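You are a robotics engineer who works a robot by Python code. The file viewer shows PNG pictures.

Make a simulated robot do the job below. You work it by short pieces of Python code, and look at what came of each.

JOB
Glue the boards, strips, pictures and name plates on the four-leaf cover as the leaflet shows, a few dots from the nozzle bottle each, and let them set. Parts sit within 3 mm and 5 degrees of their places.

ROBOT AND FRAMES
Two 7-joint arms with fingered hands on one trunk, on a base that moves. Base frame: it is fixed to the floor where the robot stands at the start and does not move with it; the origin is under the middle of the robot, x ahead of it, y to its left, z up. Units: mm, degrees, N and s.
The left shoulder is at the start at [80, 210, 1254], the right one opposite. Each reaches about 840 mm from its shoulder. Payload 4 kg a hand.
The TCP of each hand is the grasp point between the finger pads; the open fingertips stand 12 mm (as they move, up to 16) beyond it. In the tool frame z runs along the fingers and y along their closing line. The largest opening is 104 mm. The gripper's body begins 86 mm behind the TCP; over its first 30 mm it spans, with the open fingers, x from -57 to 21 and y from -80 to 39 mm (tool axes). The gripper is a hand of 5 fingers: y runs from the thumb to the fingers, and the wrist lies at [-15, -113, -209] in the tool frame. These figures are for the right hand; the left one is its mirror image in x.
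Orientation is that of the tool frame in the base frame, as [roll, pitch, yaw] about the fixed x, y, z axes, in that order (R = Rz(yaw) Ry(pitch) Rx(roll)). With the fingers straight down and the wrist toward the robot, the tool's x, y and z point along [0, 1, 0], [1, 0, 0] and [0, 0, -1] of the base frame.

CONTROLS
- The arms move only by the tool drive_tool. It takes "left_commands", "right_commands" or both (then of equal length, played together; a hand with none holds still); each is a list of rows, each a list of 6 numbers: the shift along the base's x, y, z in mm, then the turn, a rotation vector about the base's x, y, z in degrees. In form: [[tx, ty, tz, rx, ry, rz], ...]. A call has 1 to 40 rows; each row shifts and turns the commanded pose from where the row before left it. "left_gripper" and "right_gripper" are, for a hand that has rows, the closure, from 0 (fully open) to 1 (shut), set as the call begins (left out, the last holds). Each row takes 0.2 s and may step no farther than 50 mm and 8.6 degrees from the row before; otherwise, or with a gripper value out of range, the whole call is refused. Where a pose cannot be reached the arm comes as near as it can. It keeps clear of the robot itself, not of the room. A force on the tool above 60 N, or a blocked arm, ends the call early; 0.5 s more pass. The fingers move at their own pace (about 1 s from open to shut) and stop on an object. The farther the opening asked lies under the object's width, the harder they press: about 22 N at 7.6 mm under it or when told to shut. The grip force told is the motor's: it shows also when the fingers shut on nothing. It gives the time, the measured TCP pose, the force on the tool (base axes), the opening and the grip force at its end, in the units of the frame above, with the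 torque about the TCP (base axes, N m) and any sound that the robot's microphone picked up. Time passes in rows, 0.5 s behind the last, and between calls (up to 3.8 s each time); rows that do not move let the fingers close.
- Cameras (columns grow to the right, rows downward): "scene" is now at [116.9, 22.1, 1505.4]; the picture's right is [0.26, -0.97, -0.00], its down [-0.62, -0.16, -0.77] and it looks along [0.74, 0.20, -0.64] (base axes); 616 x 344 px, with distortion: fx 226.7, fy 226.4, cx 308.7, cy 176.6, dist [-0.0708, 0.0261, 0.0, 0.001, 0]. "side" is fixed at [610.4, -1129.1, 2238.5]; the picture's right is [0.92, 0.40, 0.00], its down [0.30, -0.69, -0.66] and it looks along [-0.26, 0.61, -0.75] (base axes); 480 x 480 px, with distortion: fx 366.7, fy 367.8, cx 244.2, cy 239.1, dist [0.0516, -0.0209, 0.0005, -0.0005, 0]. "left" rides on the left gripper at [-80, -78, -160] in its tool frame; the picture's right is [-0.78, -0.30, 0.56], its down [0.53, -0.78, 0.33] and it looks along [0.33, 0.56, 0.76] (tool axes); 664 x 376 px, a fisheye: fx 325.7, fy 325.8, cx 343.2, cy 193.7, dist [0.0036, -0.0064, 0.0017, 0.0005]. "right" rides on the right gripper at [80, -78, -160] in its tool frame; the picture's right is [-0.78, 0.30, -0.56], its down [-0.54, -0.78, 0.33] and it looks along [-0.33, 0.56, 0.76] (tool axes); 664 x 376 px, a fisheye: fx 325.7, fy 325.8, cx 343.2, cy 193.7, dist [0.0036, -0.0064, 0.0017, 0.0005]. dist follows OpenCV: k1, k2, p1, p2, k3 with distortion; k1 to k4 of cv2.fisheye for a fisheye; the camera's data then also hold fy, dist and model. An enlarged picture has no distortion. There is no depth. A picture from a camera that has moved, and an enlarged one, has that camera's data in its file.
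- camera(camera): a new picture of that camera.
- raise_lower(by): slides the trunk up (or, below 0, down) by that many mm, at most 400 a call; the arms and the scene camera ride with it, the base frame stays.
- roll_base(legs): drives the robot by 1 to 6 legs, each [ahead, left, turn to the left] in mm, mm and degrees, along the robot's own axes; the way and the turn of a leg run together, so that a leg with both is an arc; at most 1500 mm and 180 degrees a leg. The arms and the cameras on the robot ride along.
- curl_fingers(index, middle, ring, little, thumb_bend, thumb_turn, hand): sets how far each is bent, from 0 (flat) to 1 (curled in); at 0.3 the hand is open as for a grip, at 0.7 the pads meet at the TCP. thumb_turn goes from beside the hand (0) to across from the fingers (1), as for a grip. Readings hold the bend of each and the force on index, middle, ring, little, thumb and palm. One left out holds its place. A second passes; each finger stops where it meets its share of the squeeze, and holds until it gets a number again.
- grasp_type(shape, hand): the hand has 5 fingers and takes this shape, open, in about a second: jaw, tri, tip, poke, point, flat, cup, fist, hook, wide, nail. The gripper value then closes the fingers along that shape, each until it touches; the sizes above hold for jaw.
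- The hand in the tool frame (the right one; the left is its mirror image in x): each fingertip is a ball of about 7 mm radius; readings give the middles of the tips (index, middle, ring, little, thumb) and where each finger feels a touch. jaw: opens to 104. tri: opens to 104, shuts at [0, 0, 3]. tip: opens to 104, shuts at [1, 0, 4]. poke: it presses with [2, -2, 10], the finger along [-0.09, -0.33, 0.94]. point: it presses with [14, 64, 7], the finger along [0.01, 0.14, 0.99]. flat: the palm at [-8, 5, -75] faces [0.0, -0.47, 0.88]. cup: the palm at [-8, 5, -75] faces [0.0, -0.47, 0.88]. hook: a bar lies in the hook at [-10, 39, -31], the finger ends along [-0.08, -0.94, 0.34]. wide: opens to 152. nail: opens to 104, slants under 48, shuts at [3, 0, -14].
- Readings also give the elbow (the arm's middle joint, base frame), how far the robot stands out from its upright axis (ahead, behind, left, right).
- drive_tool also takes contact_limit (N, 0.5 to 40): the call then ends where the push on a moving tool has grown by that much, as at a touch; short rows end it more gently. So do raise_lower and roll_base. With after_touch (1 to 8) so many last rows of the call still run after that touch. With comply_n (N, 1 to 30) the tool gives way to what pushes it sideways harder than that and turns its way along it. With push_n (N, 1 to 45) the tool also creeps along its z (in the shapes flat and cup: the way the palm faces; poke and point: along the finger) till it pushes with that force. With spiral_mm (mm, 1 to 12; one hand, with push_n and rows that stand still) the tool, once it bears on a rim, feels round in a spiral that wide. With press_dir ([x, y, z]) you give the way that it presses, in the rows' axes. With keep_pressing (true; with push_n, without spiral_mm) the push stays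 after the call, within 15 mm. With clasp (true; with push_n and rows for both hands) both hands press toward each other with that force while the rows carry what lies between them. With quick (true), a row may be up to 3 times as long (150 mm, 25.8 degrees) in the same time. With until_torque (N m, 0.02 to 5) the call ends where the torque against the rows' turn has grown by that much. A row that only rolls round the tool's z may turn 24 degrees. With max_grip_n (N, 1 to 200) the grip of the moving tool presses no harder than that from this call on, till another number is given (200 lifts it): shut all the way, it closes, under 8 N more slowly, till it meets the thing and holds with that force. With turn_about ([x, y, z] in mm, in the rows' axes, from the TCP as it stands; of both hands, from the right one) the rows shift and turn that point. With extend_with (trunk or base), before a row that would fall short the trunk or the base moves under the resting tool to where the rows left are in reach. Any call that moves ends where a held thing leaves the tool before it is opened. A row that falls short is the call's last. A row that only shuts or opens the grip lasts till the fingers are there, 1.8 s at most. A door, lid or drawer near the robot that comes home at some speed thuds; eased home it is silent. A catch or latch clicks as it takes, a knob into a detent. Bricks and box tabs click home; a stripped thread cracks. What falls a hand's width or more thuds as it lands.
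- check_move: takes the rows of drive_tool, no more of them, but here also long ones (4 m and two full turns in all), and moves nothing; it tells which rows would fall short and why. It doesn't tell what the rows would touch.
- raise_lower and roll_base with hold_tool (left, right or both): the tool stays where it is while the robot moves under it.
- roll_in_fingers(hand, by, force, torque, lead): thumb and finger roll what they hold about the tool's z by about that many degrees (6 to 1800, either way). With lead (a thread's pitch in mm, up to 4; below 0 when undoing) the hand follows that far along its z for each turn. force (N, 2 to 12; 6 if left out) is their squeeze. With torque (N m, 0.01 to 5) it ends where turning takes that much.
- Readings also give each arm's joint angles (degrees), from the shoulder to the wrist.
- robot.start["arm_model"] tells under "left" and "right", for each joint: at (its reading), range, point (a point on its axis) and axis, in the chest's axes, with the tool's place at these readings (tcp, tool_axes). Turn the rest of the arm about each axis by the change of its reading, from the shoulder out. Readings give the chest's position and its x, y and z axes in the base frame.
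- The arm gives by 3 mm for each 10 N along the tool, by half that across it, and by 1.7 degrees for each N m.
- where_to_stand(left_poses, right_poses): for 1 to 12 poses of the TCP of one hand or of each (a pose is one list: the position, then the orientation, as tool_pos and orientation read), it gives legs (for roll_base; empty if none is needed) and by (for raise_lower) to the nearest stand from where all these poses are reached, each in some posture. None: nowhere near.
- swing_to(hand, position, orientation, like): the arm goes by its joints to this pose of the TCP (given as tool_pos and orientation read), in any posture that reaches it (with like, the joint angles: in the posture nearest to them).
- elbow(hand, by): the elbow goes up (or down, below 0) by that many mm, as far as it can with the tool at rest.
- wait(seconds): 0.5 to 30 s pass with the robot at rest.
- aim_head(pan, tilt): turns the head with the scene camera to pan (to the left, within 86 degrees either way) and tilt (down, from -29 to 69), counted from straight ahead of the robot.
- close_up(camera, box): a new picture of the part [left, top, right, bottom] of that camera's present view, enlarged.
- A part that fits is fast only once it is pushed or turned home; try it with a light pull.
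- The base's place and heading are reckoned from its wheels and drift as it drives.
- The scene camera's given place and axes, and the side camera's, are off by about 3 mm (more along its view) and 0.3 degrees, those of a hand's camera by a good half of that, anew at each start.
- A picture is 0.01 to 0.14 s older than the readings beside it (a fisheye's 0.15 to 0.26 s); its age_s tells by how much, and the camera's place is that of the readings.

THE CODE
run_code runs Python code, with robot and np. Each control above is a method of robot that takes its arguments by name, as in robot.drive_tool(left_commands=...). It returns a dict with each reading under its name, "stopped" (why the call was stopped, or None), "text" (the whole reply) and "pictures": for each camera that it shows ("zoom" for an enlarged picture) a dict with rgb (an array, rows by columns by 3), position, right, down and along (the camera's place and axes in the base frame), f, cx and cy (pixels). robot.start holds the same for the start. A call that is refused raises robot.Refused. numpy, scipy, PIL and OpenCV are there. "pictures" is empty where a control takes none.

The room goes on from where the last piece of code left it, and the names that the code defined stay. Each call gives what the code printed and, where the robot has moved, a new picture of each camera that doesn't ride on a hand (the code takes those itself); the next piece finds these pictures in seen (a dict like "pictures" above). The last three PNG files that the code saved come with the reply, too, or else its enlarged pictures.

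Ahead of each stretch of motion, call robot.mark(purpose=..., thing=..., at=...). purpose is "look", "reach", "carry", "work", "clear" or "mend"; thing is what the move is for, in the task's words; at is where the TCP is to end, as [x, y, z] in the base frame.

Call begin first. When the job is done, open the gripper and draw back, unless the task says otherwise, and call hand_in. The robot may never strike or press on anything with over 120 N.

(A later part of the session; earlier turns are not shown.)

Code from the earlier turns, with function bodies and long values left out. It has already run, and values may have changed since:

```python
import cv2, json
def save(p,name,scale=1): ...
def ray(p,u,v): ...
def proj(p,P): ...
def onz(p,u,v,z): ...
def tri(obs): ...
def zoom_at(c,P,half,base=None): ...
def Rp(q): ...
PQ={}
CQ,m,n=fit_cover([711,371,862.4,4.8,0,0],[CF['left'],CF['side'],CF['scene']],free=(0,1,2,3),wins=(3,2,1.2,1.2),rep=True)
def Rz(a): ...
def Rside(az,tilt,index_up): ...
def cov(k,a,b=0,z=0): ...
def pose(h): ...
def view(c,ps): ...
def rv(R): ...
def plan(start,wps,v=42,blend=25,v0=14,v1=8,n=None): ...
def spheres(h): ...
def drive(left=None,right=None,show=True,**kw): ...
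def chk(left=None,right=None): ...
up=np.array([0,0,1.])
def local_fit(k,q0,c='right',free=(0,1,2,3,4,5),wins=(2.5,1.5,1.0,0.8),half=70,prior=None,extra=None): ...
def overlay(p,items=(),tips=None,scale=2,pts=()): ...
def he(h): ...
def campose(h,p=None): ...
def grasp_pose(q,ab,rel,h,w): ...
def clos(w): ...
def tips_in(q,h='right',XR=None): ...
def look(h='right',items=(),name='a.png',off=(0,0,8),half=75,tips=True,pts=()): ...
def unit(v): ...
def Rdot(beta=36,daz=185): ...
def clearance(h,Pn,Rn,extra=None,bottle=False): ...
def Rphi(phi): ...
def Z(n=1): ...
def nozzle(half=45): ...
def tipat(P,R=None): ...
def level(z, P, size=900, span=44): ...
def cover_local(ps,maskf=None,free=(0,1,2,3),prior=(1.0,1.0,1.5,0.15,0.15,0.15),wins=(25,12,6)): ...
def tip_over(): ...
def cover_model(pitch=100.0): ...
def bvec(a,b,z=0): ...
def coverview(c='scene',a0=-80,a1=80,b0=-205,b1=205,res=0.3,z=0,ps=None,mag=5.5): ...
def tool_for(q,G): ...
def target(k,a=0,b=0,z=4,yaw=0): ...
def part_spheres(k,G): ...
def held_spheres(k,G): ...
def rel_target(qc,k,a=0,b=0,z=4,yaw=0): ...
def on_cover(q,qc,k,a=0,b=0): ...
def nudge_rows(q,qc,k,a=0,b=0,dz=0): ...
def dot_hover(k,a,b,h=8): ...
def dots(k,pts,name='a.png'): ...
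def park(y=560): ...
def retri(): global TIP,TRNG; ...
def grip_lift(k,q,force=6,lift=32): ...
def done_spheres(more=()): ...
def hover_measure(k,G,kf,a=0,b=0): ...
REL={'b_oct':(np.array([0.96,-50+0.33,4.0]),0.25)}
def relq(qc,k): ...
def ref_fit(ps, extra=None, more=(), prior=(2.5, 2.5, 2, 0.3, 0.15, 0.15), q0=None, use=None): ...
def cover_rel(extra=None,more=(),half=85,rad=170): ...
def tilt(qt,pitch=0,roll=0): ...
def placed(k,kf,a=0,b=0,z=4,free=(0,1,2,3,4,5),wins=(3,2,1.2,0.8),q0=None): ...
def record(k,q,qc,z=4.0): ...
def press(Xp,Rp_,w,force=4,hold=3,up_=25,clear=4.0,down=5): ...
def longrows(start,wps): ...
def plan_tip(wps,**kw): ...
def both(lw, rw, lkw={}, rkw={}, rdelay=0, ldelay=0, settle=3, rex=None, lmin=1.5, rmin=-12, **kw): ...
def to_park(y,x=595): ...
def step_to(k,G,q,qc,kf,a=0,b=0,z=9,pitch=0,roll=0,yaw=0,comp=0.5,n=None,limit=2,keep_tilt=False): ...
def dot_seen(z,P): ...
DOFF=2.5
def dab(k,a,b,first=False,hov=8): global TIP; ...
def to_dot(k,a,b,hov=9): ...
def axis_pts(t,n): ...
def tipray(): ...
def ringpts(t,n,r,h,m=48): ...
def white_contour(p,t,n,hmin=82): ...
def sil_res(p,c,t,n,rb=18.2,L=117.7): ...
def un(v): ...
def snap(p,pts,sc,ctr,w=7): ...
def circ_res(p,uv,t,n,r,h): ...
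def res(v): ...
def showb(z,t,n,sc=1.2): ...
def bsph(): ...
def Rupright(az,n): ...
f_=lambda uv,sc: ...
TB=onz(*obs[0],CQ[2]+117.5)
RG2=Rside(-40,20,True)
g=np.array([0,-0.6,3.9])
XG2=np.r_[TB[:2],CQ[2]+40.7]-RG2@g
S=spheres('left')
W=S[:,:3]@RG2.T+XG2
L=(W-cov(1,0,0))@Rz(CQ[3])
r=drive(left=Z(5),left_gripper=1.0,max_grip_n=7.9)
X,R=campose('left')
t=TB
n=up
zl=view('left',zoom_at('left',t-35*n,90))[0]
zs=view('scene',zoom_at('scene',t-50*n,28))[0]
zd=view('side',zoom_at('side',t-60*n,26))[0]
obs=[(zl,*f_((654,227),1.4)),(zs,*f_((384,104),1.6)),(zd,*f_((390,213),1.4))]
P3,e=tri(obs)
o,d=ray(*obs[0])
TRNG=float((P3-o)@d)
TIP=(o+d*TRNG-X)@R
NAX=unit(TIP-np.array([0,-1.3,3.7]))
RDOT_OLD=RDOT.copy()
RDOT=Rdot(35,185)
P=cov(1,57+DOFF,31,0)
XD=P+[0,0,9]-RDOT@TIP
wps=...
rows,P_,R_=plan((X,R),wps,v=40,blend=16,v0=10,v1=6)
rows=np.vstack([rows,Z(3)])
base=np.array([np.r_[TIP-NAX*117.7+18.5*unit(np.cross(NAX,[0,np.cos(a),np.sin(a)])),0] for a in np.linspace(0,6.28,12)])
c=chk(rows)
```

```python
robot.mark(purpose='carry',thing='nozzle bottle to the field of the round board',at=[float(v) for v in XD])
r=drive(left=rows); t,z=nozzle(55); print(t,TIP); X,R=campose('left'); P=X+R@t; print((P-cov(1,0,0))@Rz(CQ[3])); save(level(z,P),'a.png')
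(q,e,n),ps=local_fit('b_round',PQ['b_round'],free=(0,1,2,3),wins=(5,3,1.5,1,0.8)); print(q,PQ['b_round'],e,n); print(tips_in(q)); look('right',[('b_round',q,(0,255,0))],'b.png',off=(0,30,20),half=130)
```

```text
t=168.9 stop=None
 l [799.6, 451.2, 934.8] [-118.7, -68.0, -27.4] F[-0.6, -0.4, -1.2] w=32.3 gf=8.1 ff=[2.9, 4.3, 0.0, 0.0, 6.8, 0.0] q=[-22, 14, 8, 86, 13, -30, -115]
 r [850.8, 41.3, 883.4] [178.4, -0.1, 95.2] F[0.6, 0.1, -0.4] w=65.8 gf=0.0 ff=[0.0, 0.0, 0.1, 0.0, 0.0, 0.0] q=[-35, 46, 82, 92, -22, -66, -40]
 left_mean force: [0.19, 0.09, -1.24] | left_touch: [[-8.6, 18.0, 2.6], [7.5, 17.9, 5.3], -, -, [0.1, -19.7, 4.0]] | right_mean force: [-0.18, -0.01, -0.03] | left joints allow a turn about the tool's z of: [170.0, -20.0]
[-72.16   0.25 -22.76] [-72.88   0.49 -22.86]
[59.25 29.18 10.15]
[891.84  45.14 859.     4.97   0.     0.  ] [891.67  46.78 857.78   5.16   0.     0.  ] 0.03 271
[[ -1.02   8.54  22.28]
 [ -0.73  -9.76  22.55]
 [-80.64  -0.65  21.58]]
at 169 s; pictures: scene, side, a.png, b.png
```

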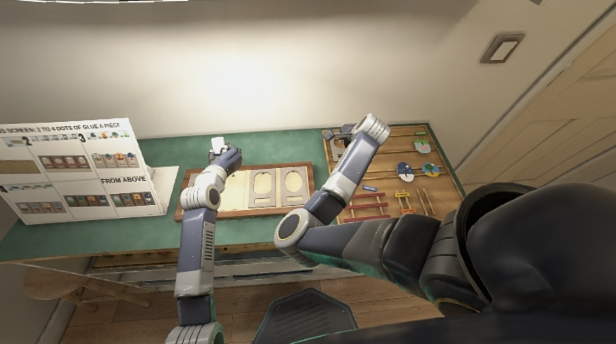

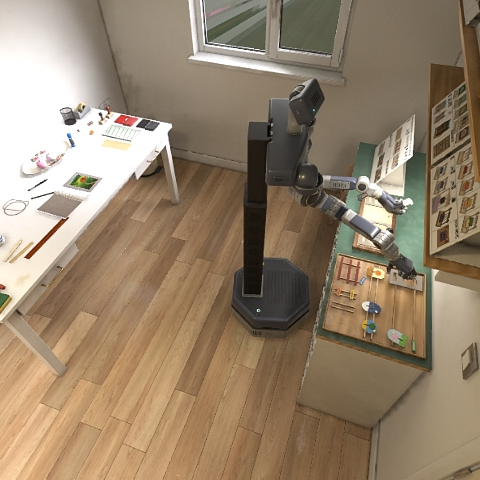

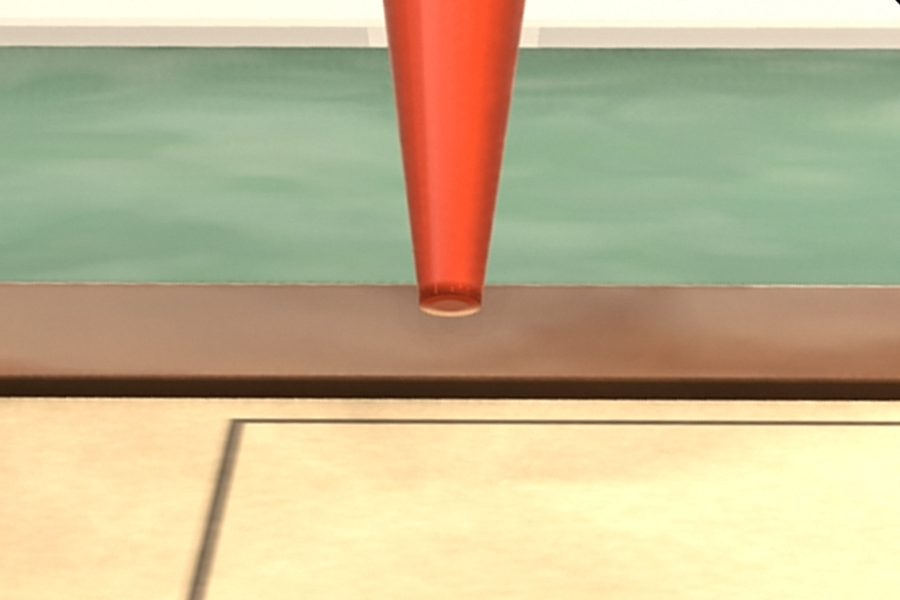

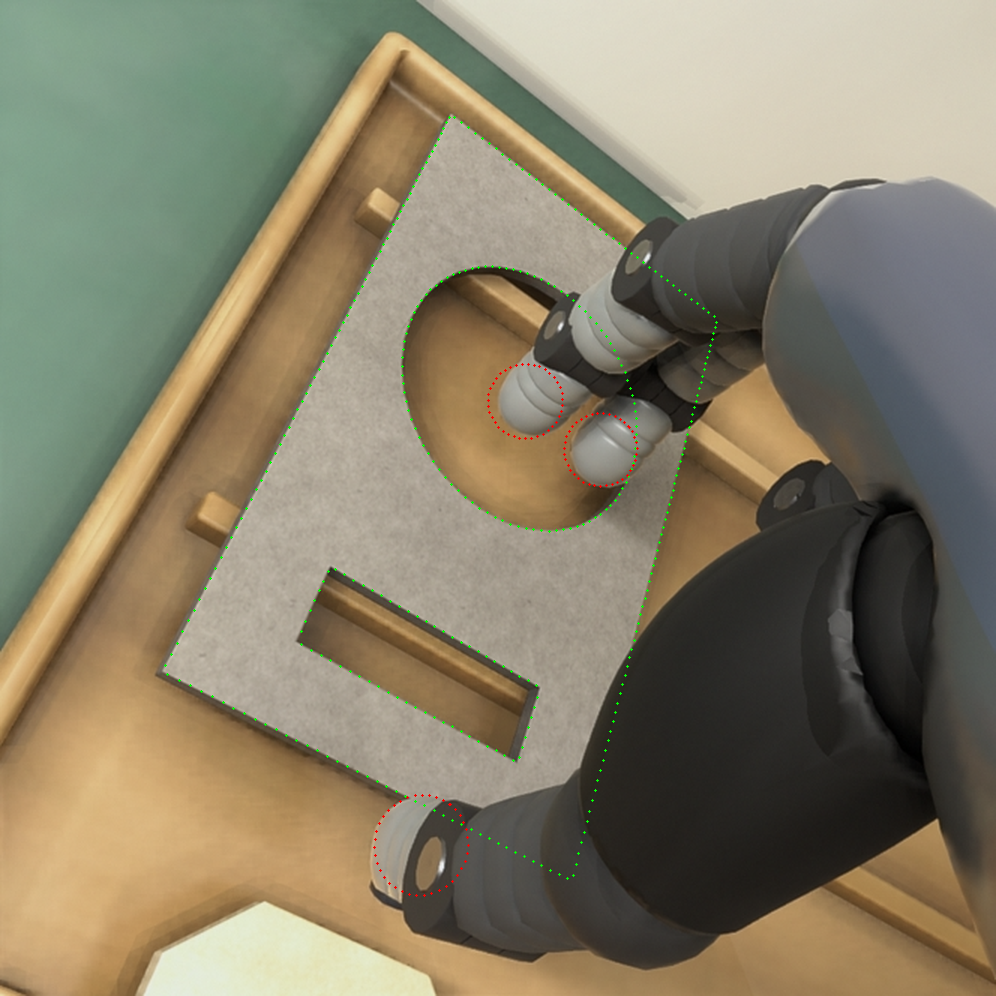

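```python
TIP=t
robot.mark(purpose='work',thing='glue dots for the round board',at=[float(v) for v in tipat(cov(1,-60,0,2))])
dots(1,[(56,30),(56,-30),(-61.5,0)])
save(coverview('scene',-80,80,-10,110,0.2),'b.png')
```

```text
dot 1 56 30 tip [58.12 29.04  1.48] score 0.35 (before 0.03) True t=170.0 [-0.35, 0.01, -0.46] TIP [-72.13   0.29 -22.79]
dot 1 56 -30 tip [ 60.22 -30.02   4.08] score 0.31 (before 0.02) True t=172.4 [-0.34, 0.33, -0.54] TIP [-72.37   1.07 -23.22]
dot 1 -61.5 0 tip [-58.19   3.04   1.52] score 0.36 (before 0.02) True t=175.2 [0.07, -0.09, -1.49] TIP [-72.07   0.07 -22.66]
at 175 s; pictures: scene, side, a.png, b.png
```

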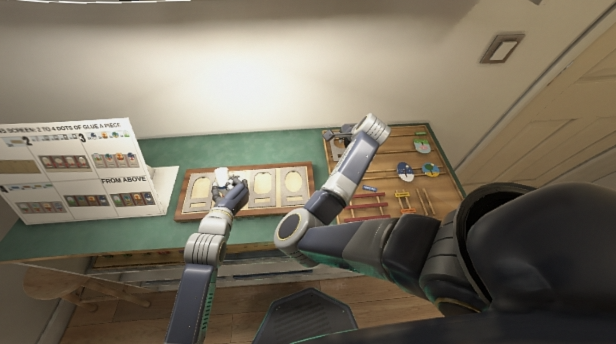

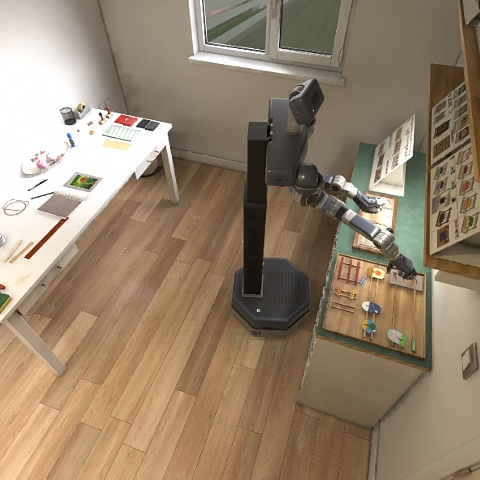

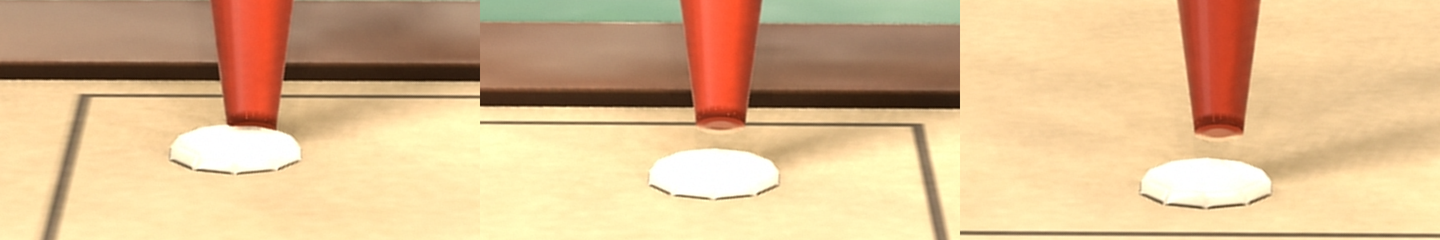

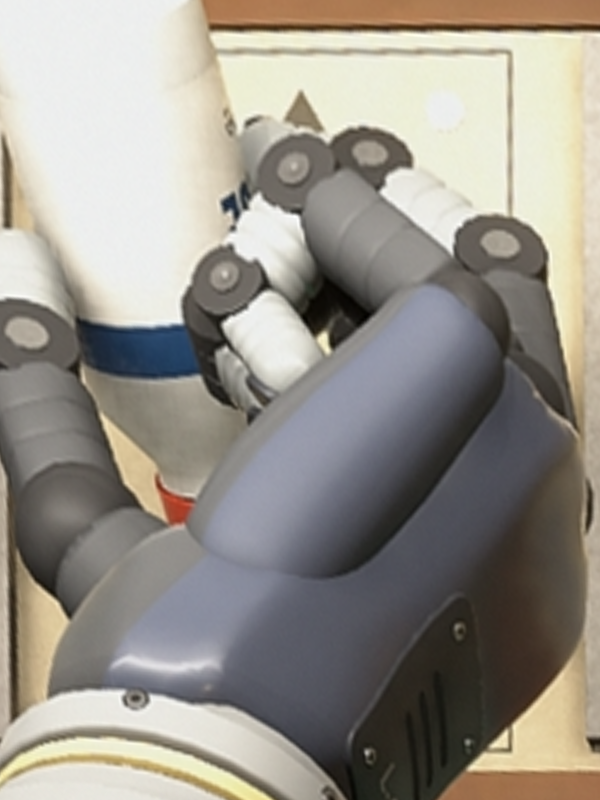

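```python
k='b_round'; PQ[k]=q.copy(); XGr,RGr=grasp_pose(q,(-41.3,0),0,-0.3,57); X,R=campose('right'); print(XGr-X,rv(RGr@R.T))
robot.mark(purpose='reach',thing='board with the round window',at=[float(v) for v in XGr])
r=both(to_park(590,545),[(XGr+[0,0,8],RGr),(XGr,RGr)],rkw=dict(v=5,v0=4,v1=3,blend=4),rdelay=4)
(q,e,n),ps=local_fit(k,q); print(q,e,n); print(tips_in(q)); look('right',[(k,q,(0,255,0))],'b.png',off=(0,20,5),half=120); save(coverview('scene',-80,80,-10,110,0.2),'a.png')
```

```text
[ -0.41   0.54 -22.13] [-0.13  0.34  0.01]
L 19 {}
R 12 {'bench': (8, 3, 2), 'tray': (-9, 3, 2)}
t=179.1 stop=None
 l [565.8, 662.4, 1001.2] [147.5, -14.0, 83.4] F[0.1, -0.1, -0.2] w=31.8 gf=8.5 ff=[2.7, 4.1, 0.1, 0.0, 7.1, 0.0] q=[5, 20, 51, 104, 52, -93, -78]
 r [849.8, 42.1, 860.6] [178.8, -0.1, 95.1] F[-0.2, -0.4, -0.3] w=65.8 gf=0.1 ff=[0.0, 0.0, 0.0, 0.1, 0.0, 0.0] q=[-35, 44, 83, 89, -20, -63, -39]
 left_mean force: [-0.17, 0.23, -0.86] | left_touch: [[-8.7, 16.9, 3.1], [9.4, 16.8, 4.8], -, -, [0.0, -19.7, 3.0]] | right_mean force: [-0.22, 0.0, -0.14] | left joints allow a turn about the tool's z of: [190.0, -310.0] | right joints allow a turn about the tool's z of: [160.0, -140.0]
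[891.43  45.18 858.58   5.04   0.13   0.04] 0.02 239
[[ -1.55   9.23  -0.63]
 [ -1.27  -9.07  -0.35]
 [-81.18   0.09  -0.45]]
at 179 s; pictures: scene, side, b.png, a.png
```

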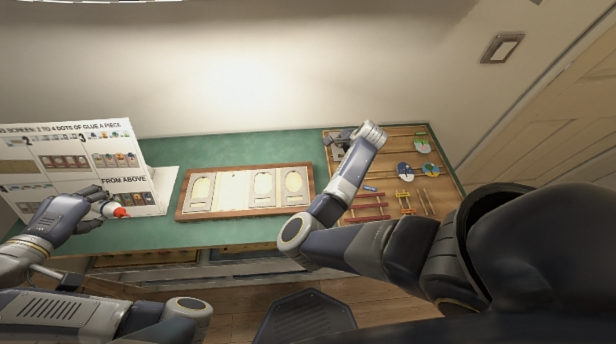

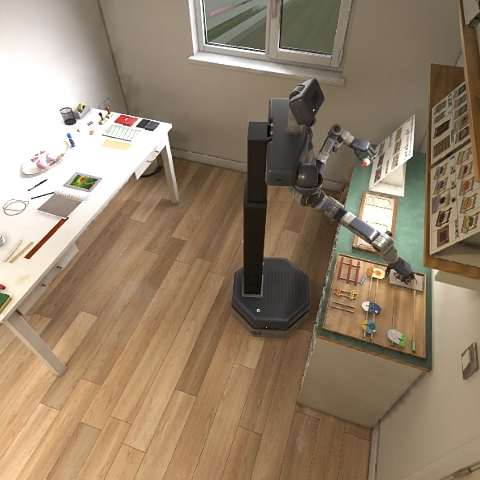

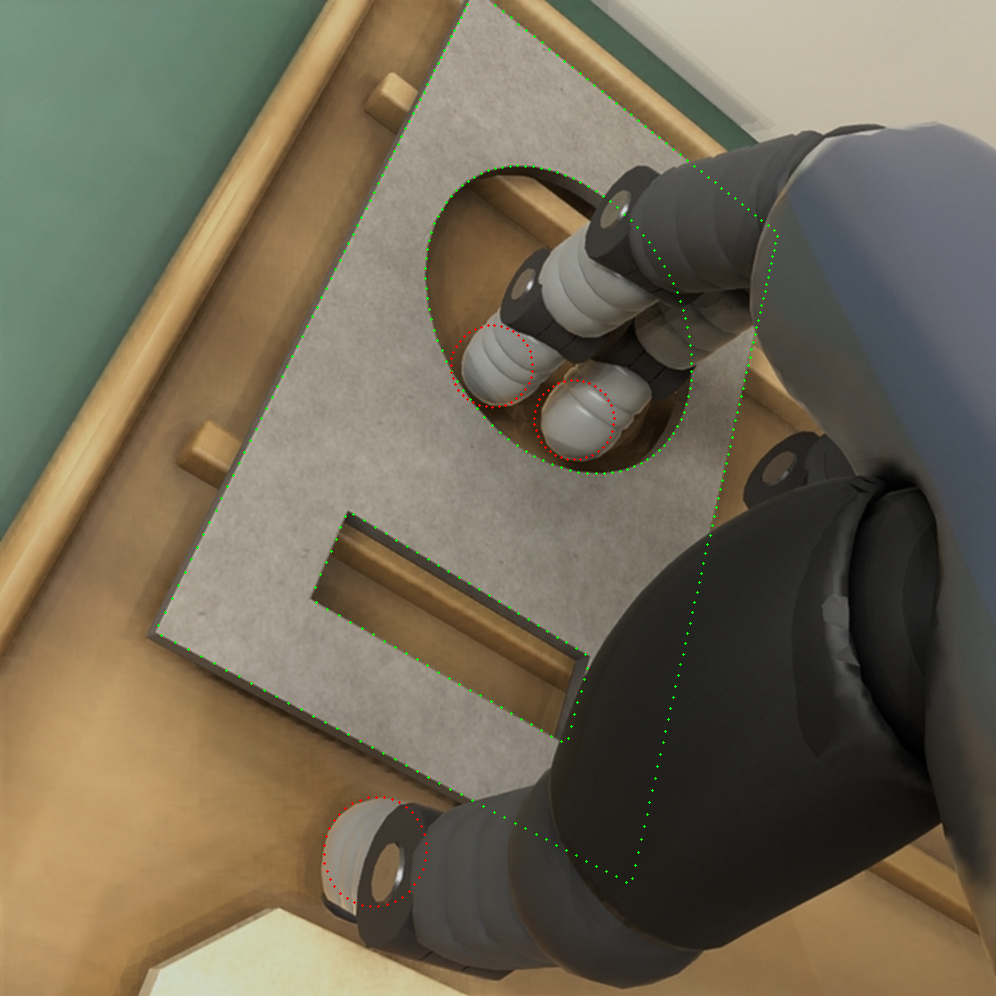

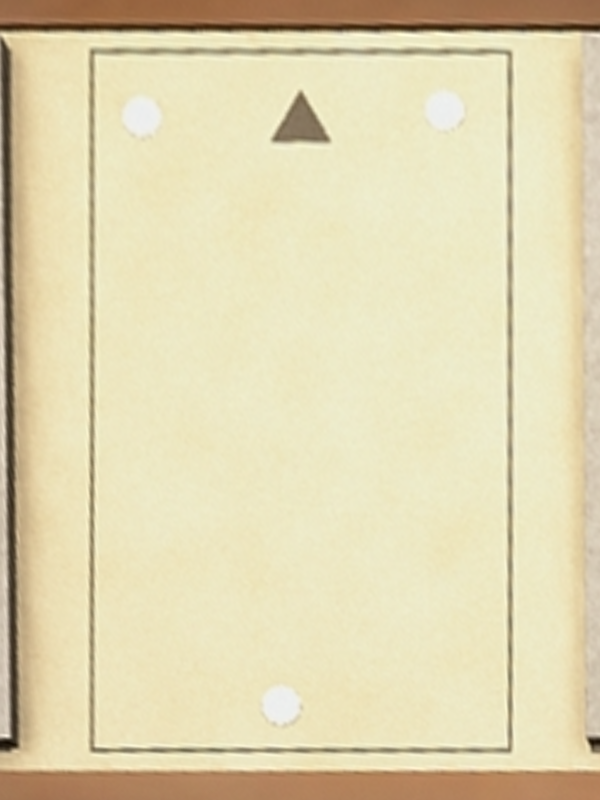

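```python
G,q=grip_lift(k,q,force=7); print(G)
qt=target(1,0,0,19); XT,RT=tool_for(qt,G); X,R=campose('right')
wps=[(X+[0,0,30],None),(X+[-25,50,52],None),(XT+[10,-45,30],RT),(XT+[0,0,10],RT),(XT,RT)]
rows,P_,R_=plan((X,R),wps,v=40,blend=18,v0=6,v1=5); rows=np.vstack([rows,Z(3)]); print(len(rows),XT,clearance('right',P_[3:],R_[3:],part_spheres(k,G)),chk(right=rows)[:25])
```

```text
grip 180.8 51.6 [3.4, 3.5, 0.0, 0.1, 7.0, 0.0] [[10.1, 27.0, 4.0], [-9.8, 27.6, 3.3], None, None, [-0.2, -30.2, 2.5]] [0.13, 0.03, 0.25]
b_round gripped [889.66  44.79 858.4    4.53   0.27   0.02] 0.02 210
[[ -7.54   9.81   0.09]
 [ -7.6   -7.8   -0.14]
 [-74.66   0.17  -1.24]]
(array([-0.37, 39.16,  3.74]), array([[-0.01,  1.  ,  0.  ],
       [ 1.  ,  0.01,  0.02],
       [ 0.02,  0.  , -1.  ]]))
17 [661.19 413.02 882.92] {'bench': (29, 11, 2), 'cover': (5, 11, 2)} every row is in reach
rig
at 181 s; pictures: scene, side, 1272_zoom.png, 1273_zoom.png, 1274_zoom.png
```

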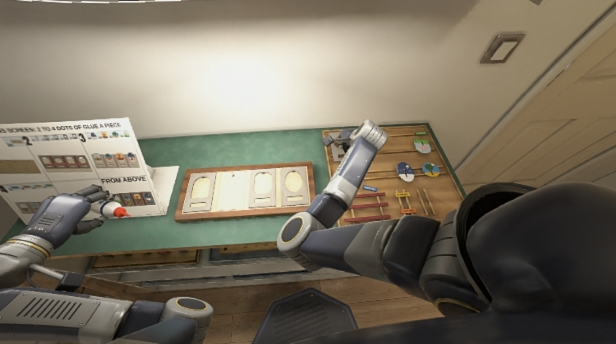

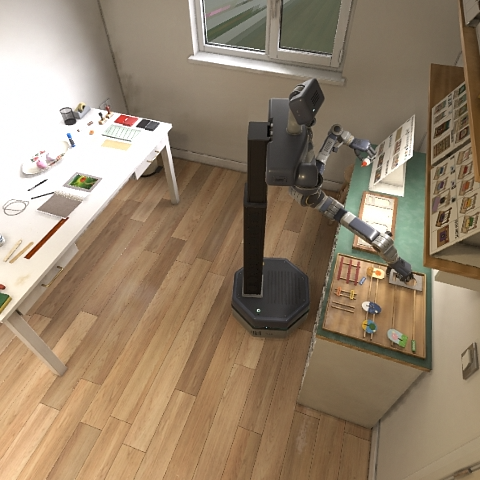

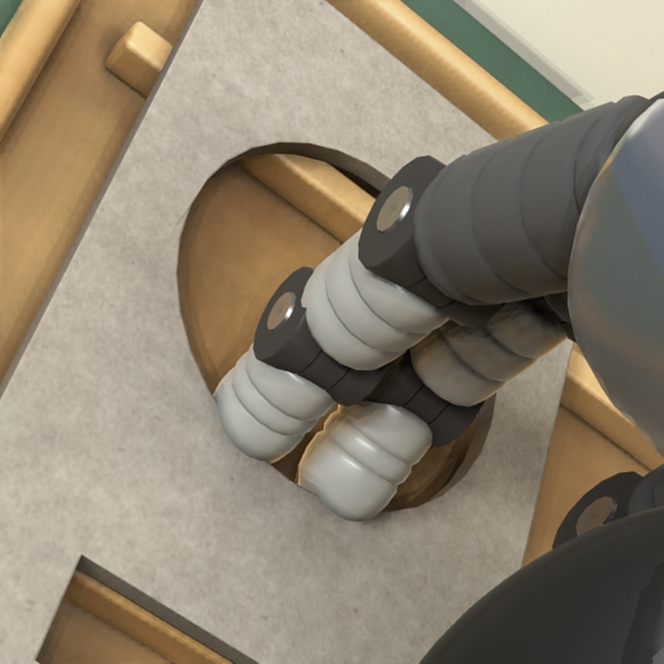

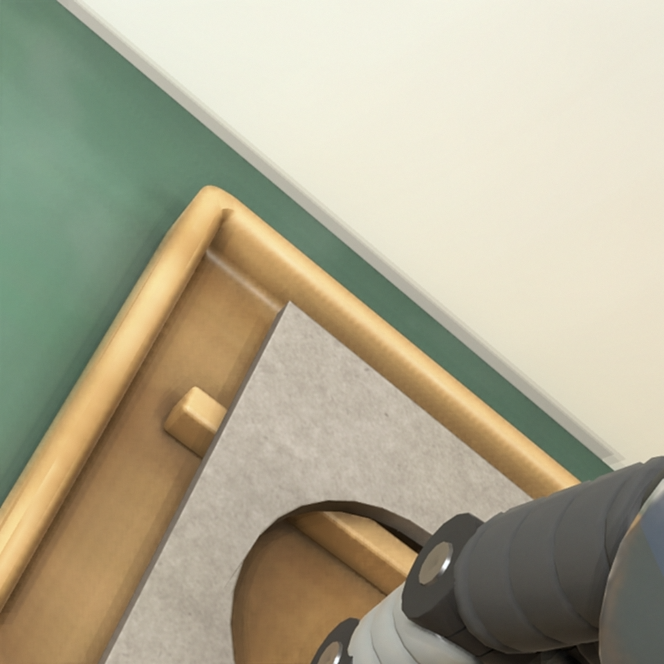

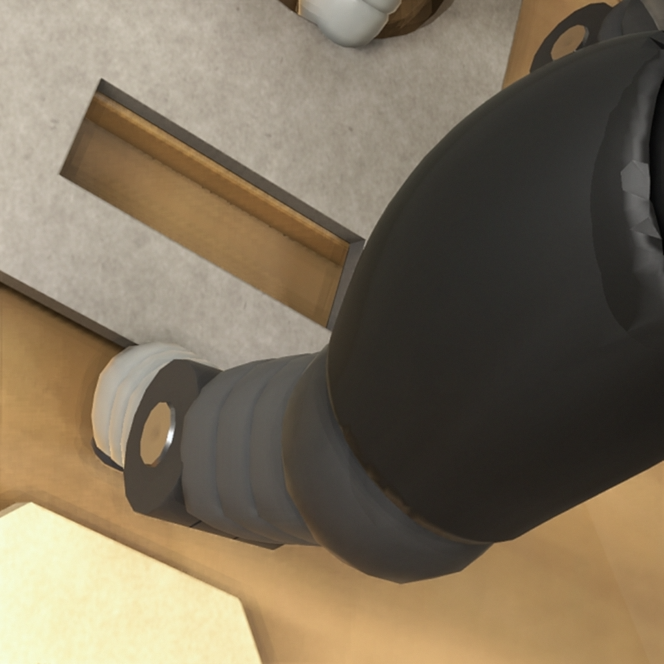

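```python
robot.mark(purpose='carry',thing='board with the round window',at=[float(v) for v in XT-[0,0,8]])
r=drive(right=rows)
G,q,qc=hover_measure(k,G,1); look('right',[(k,q,(0,255,0))],'a.png',off=(0,30,10),half=140,tips=False)
```

```text
t=185.0 stop=None
 l [566.2, 664.6, 1001.5] [147.5, -13.9, 83.4] F[-0.4, 1.1, -0.3] w=31.5 gf=7.7 ff=[3.1, 3.9, 0.1, 0.1, 7.3, 0.1] q=[5, 20, 51, 104, 52, -93, -78]
 r [661.1, 412.3, 883.5] [178.2, 0.0, 95.0] F[-0.1, -0.3, -0.2] w=51.4 gf=6.9 ff=[4.0, 3.4, 0.0, 0.1, 6.9, 0.1] q=[-87, 56, 80, 74, -77, -56, 38]
 left_mean force: [-0.14, -0.01, -0.75] | left_touch: [[-8.4, 17.0, 2.7], [8.9, 17.6, 4.8], -, -, [0.3, -20.1, 4.1]] | right_mean force: [0.11, 0.08, -0.4] | right_touch: [[10.1, 28.0, 4.1], [-10.8, 27.7, 3.6], -, -, [0.5, -29.8, 2.8]] | right joints allow a turn about the tool's z of: [80.0, -170.0]
b_round in hand [700.79 416.07 880.01   4.93   0.01  -1.14] 0.02 207 shift [ 0.17  0.06 -0.08] turn [ 0.38 -0.94 -0.36]
cover [ 0.94 -3.29  0.71 -0.03 -0.2  -0.11] 0.039 (13, 219) off [-0.15  3.17 18.34] [-1.02  0.21  0.28]
[ 0.12 -0.31 -1.81]
at 185 s; pictures: scene, side, a.png
```

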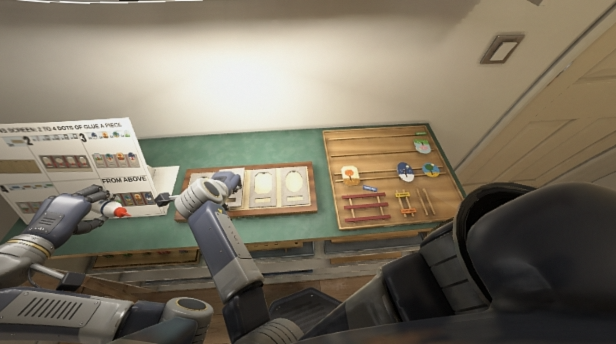

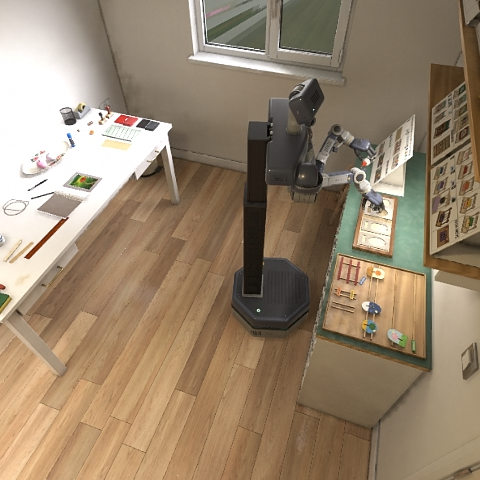

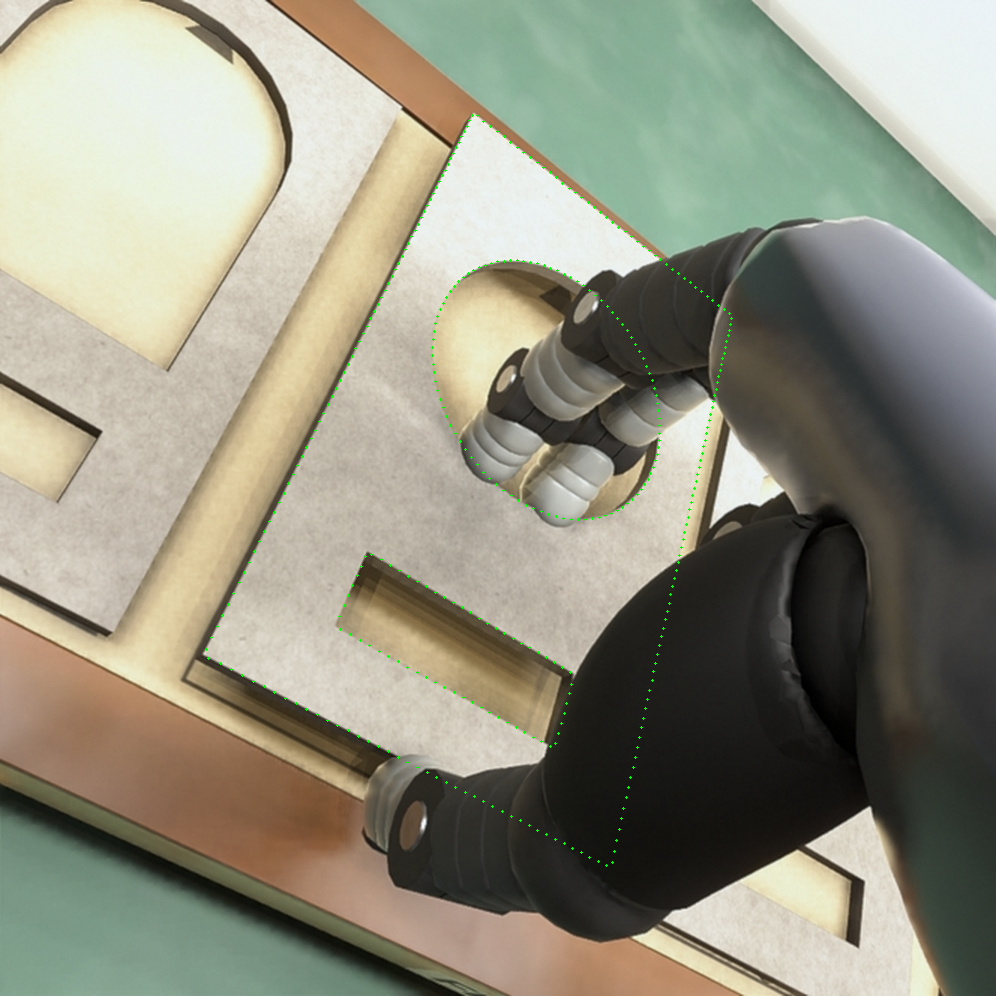

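```python
G,q,qc=step_to(k,G,q,qc,1,z=10.4,pitch=1.2,keep_tilt=False)
look('right',[(k,q,(0,255,0))],'a.png',off=(0,30,10),half=140,tips=False)
```

```text
cmd [ 0.4  -2.52 -7.25] [ 0.94  1.07 -0.29] got [ 0.46 -1.85 -6.07] [0.8  0.96 0.02] F [-0.1, 0.34, -0.13] t=186.5
b_round in hand [701.38 414.08 873.65   5.08  -0.12   1.1 ] 0.02 210 shift [-0.2   0.16 -0.32] turn [-1.02  1.36 -0.12]
cover [-0.18 -1.69  0.63  0.07  0.09 -0.04] 0.024 (2, 198) off [ 1.27 -0.51 11.99] [ 1.14 -0.21  0.33]
[-0.3  -0.29 -0.61]
at 187 s; pictures: scene, side, a.png
```

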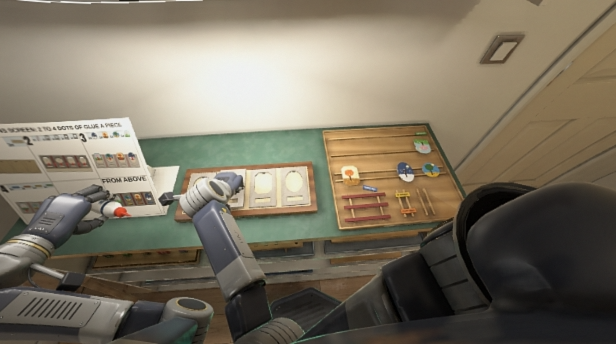

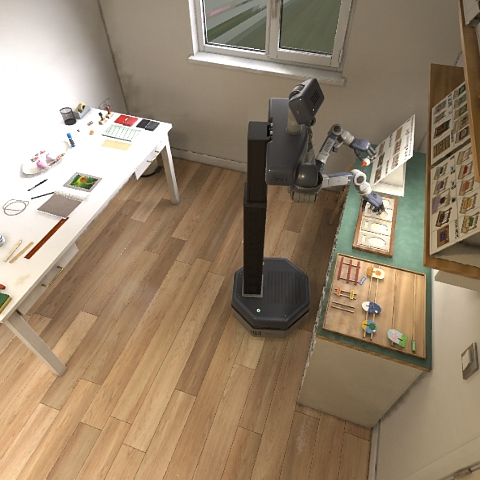

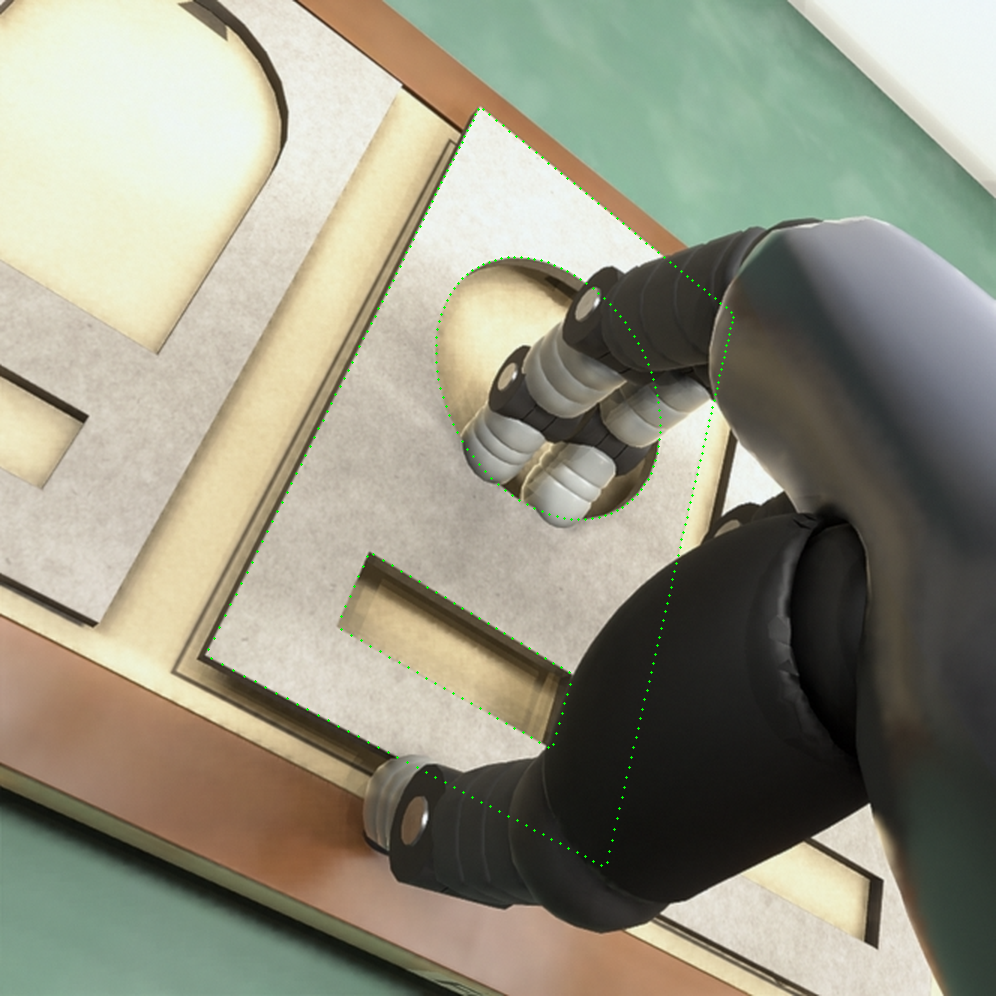

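```python
def cover_over(qc,items,P,half=60,name='a.png',sc=1.5):
    z=view('right',zoom_at('right',P,half))[0]; im=overlay(z,items,scale=sc); W=cover_model()[0]@Rp(qc).T+qc[:3]
    for uv in (proj(z,W)+.5)*sc-.5: cv2.circle(im,(int(round(uv[0])),int(round(uv[1]))),1,(255,0,255),-1)
    save(im,name)
it=[(k,q,(0,255,0))]+[(kk,relq(qc,kk),(0,0,255)) for kk in REL]
cover_over(qc,it,cov(1,-55,45),60,'a.png'); cover_over(qc,it,cov(1,45,55),50,'b.png')
```

```text
at 187 s; pictures: a.png, b.png
```

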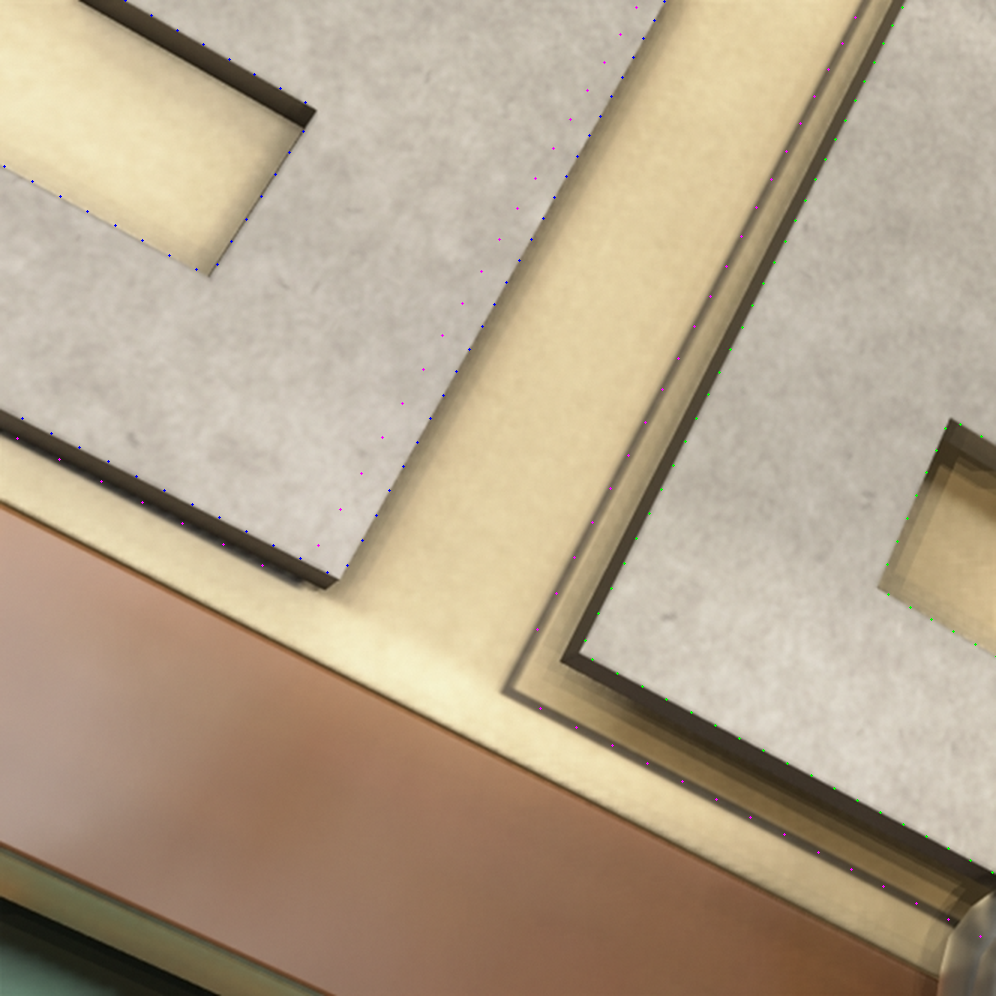

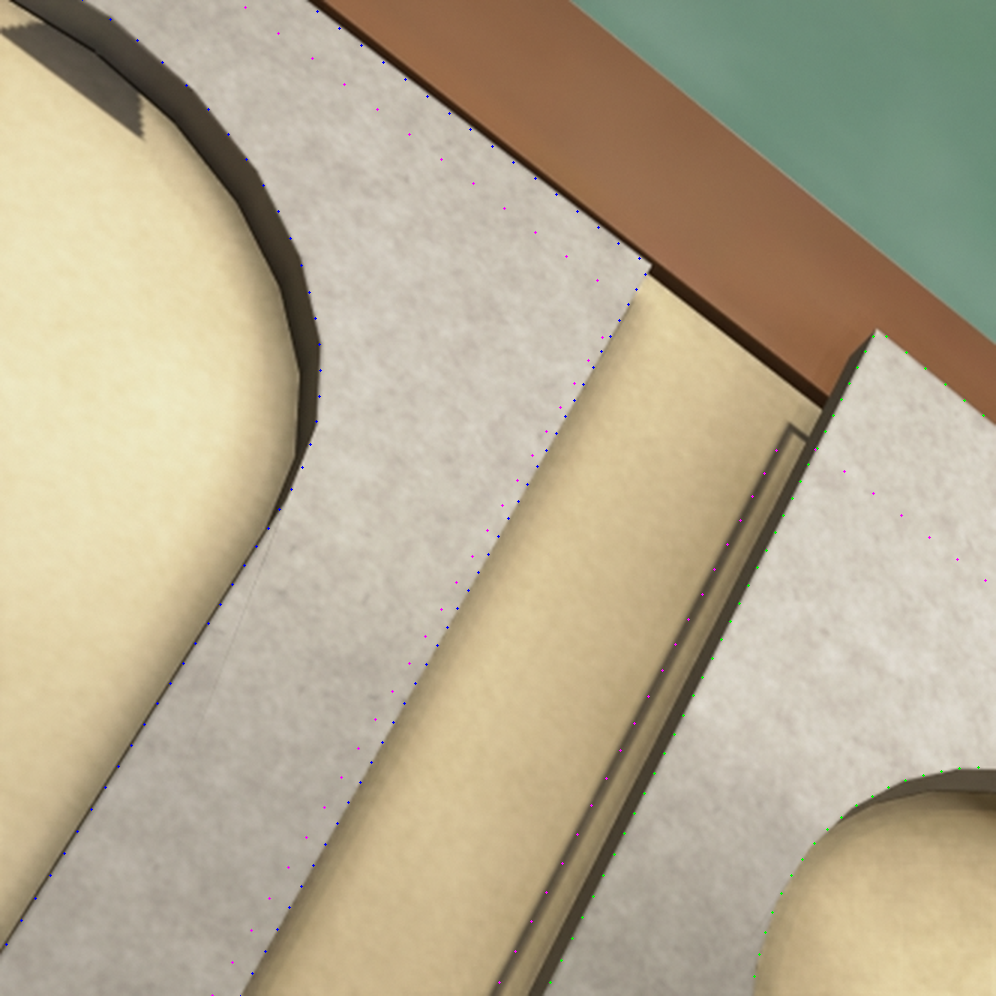

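```python
G,q,qc=step_to(k,G,q,qc,1,z=10.2,keep_tilt=True,comp=0.3)
d0,r0=on_cover(q,qc,1)
if np.linalg.norm(d0[:2])<1.1:
    robot.mark(purpose='clear',thing='board with the round window',at=[float(v) for v in pose('right')[0]])
    r=drive(right=Z(4),right_gripper=clos(63),show=False); q,qc=placed(k,1,free=(0,1,3),wins=(2,1.2,0.8,0.6))
    look('right',[(k,q,(0,255,0))],'a.png',off=(0,30,10),half=140,tips=False)
```

```text
stopped in row 3 (right hand): the force on the tool changed by as much as was asked; the commanded pose now lies on the row's line, as far along as the tool got
cmd [-1.04  0.54 -1.78] [-0.    0.   -0.33] got [-1.13 -0.98 -1.03] [-0.08  0.22 -0.5 ] F [-0.18, 0.11, 0.98] t=188.4
b_round in hand [700.44 412.7  872.14   4.68  -0.03   1.06] 0.02 208 shift [-0.07  0.16  0.32] turn [-0.13  0.02 -0.11]
cover [-1.04 -2.94  1.02  0.03  0.15 -0.09] 0.04 (10, 247) off [ 1.13 -0.65 10.14] [ 1.16 -0.17 -0.02]
[ 0.03  0.05 -0.12]
at 188 s; pictures: scene, side, 1347_zoom.png, 1348_zoom.png, 1349_zoom.png
```

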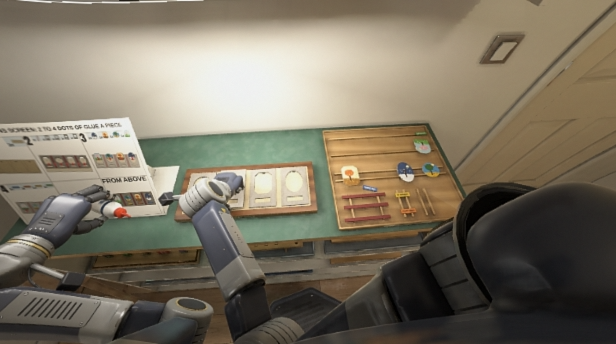

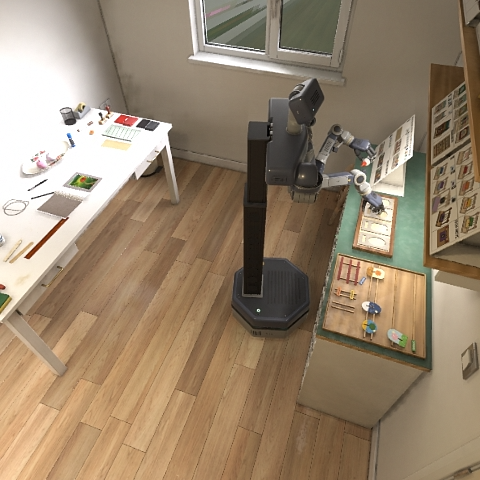

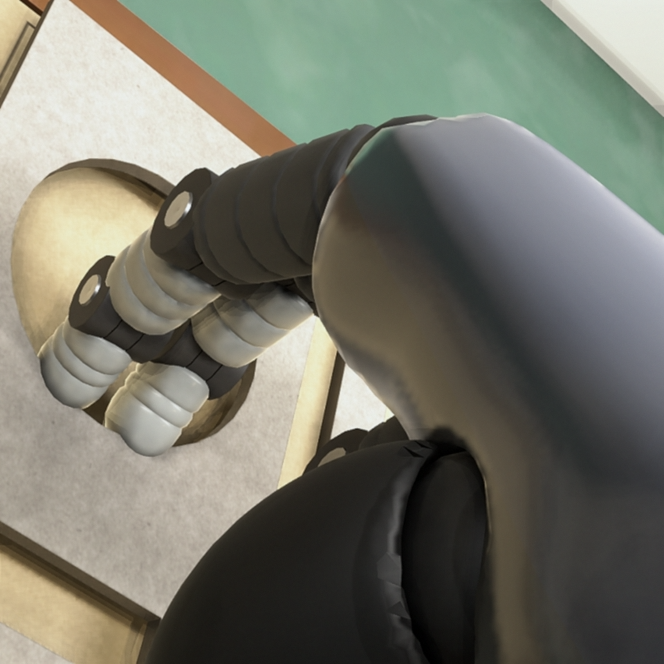

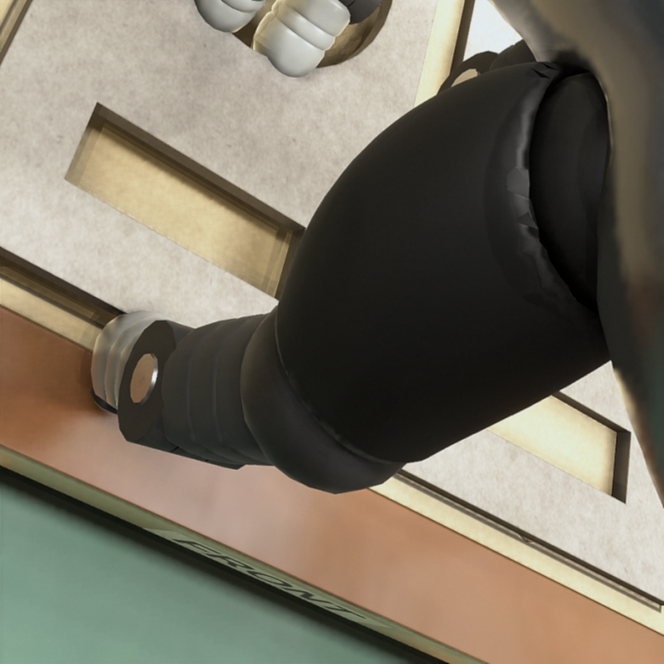

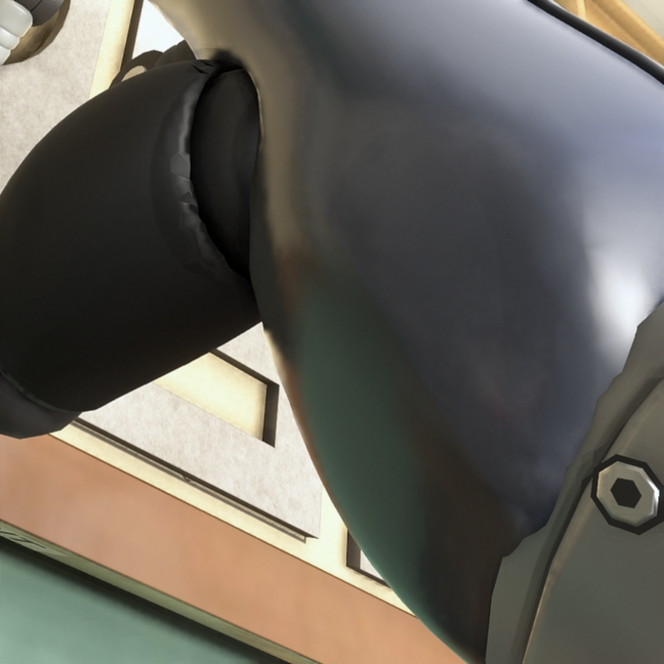

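```python
robot.mark(purpose='clear',thing='board with the round window',at=[float(v) for v in pose('right')[0]])
r=drive(right=Z(4),right_gripper=clos(63)); q,qc=placed(k,1,free=(0,1,3),wins=(2,1.2,0.8,0.6)); print(tips_in(q))
look('right',[(k,q,(0,255,0))],'a.png',off=(0,30,10),half=140,tips=False)
```

```text
t=190.0 stop=None
 l [566.2, 664.6, 1001.6] [147.5, -13.9, 83.3] F[0.3, 0.1, 0.3] w=31.2 gf=8.1 ff=[3.1, 3.8, 0.0, 0.1, 7.2, 0.0] q=[5, 20, 51, 104, 52, -93, -78]
 r [661.5, 411.7, 874.6] [179.4, -0.8, 94.5] F[0.2, 0.0, 0.6] w=65.4 gf=0.0 ff=[0.0, 0.1, 0.0, 0.0, 0.5, 0.0] q=[-86, 56, 81, 74, -76, -56, 37]
 left_mean force: [-0.1, 0.23, -0.9] | left_touch: [[-8.1, 16.7, 3.9], [7.2, 16.8, 4.7], -, -, [0.3, -20.8, 4.1]] | right_mean force: [0.34, 0.04, 0.7] | right_touch: [-, -, -, -, [3.5, -48.1, 11.7]] | right joints allow a turn about the tool's z of: [80.0, -170.0]
cover [-0.87 -2.94  0.92  0.02 -0.11 -0.11] 0.064 (10, 370) | b_round 0.03 237 off [ 1.14 -0.08  4.  ] [ 0.   -0.    0.48]
[[ -2.01   8.4    5.98]
 [ -3.09  -7.78   5.44]
 [-81.52  -0.33   6.04]]
at 190 s; pictures: scene, side, a.png
```

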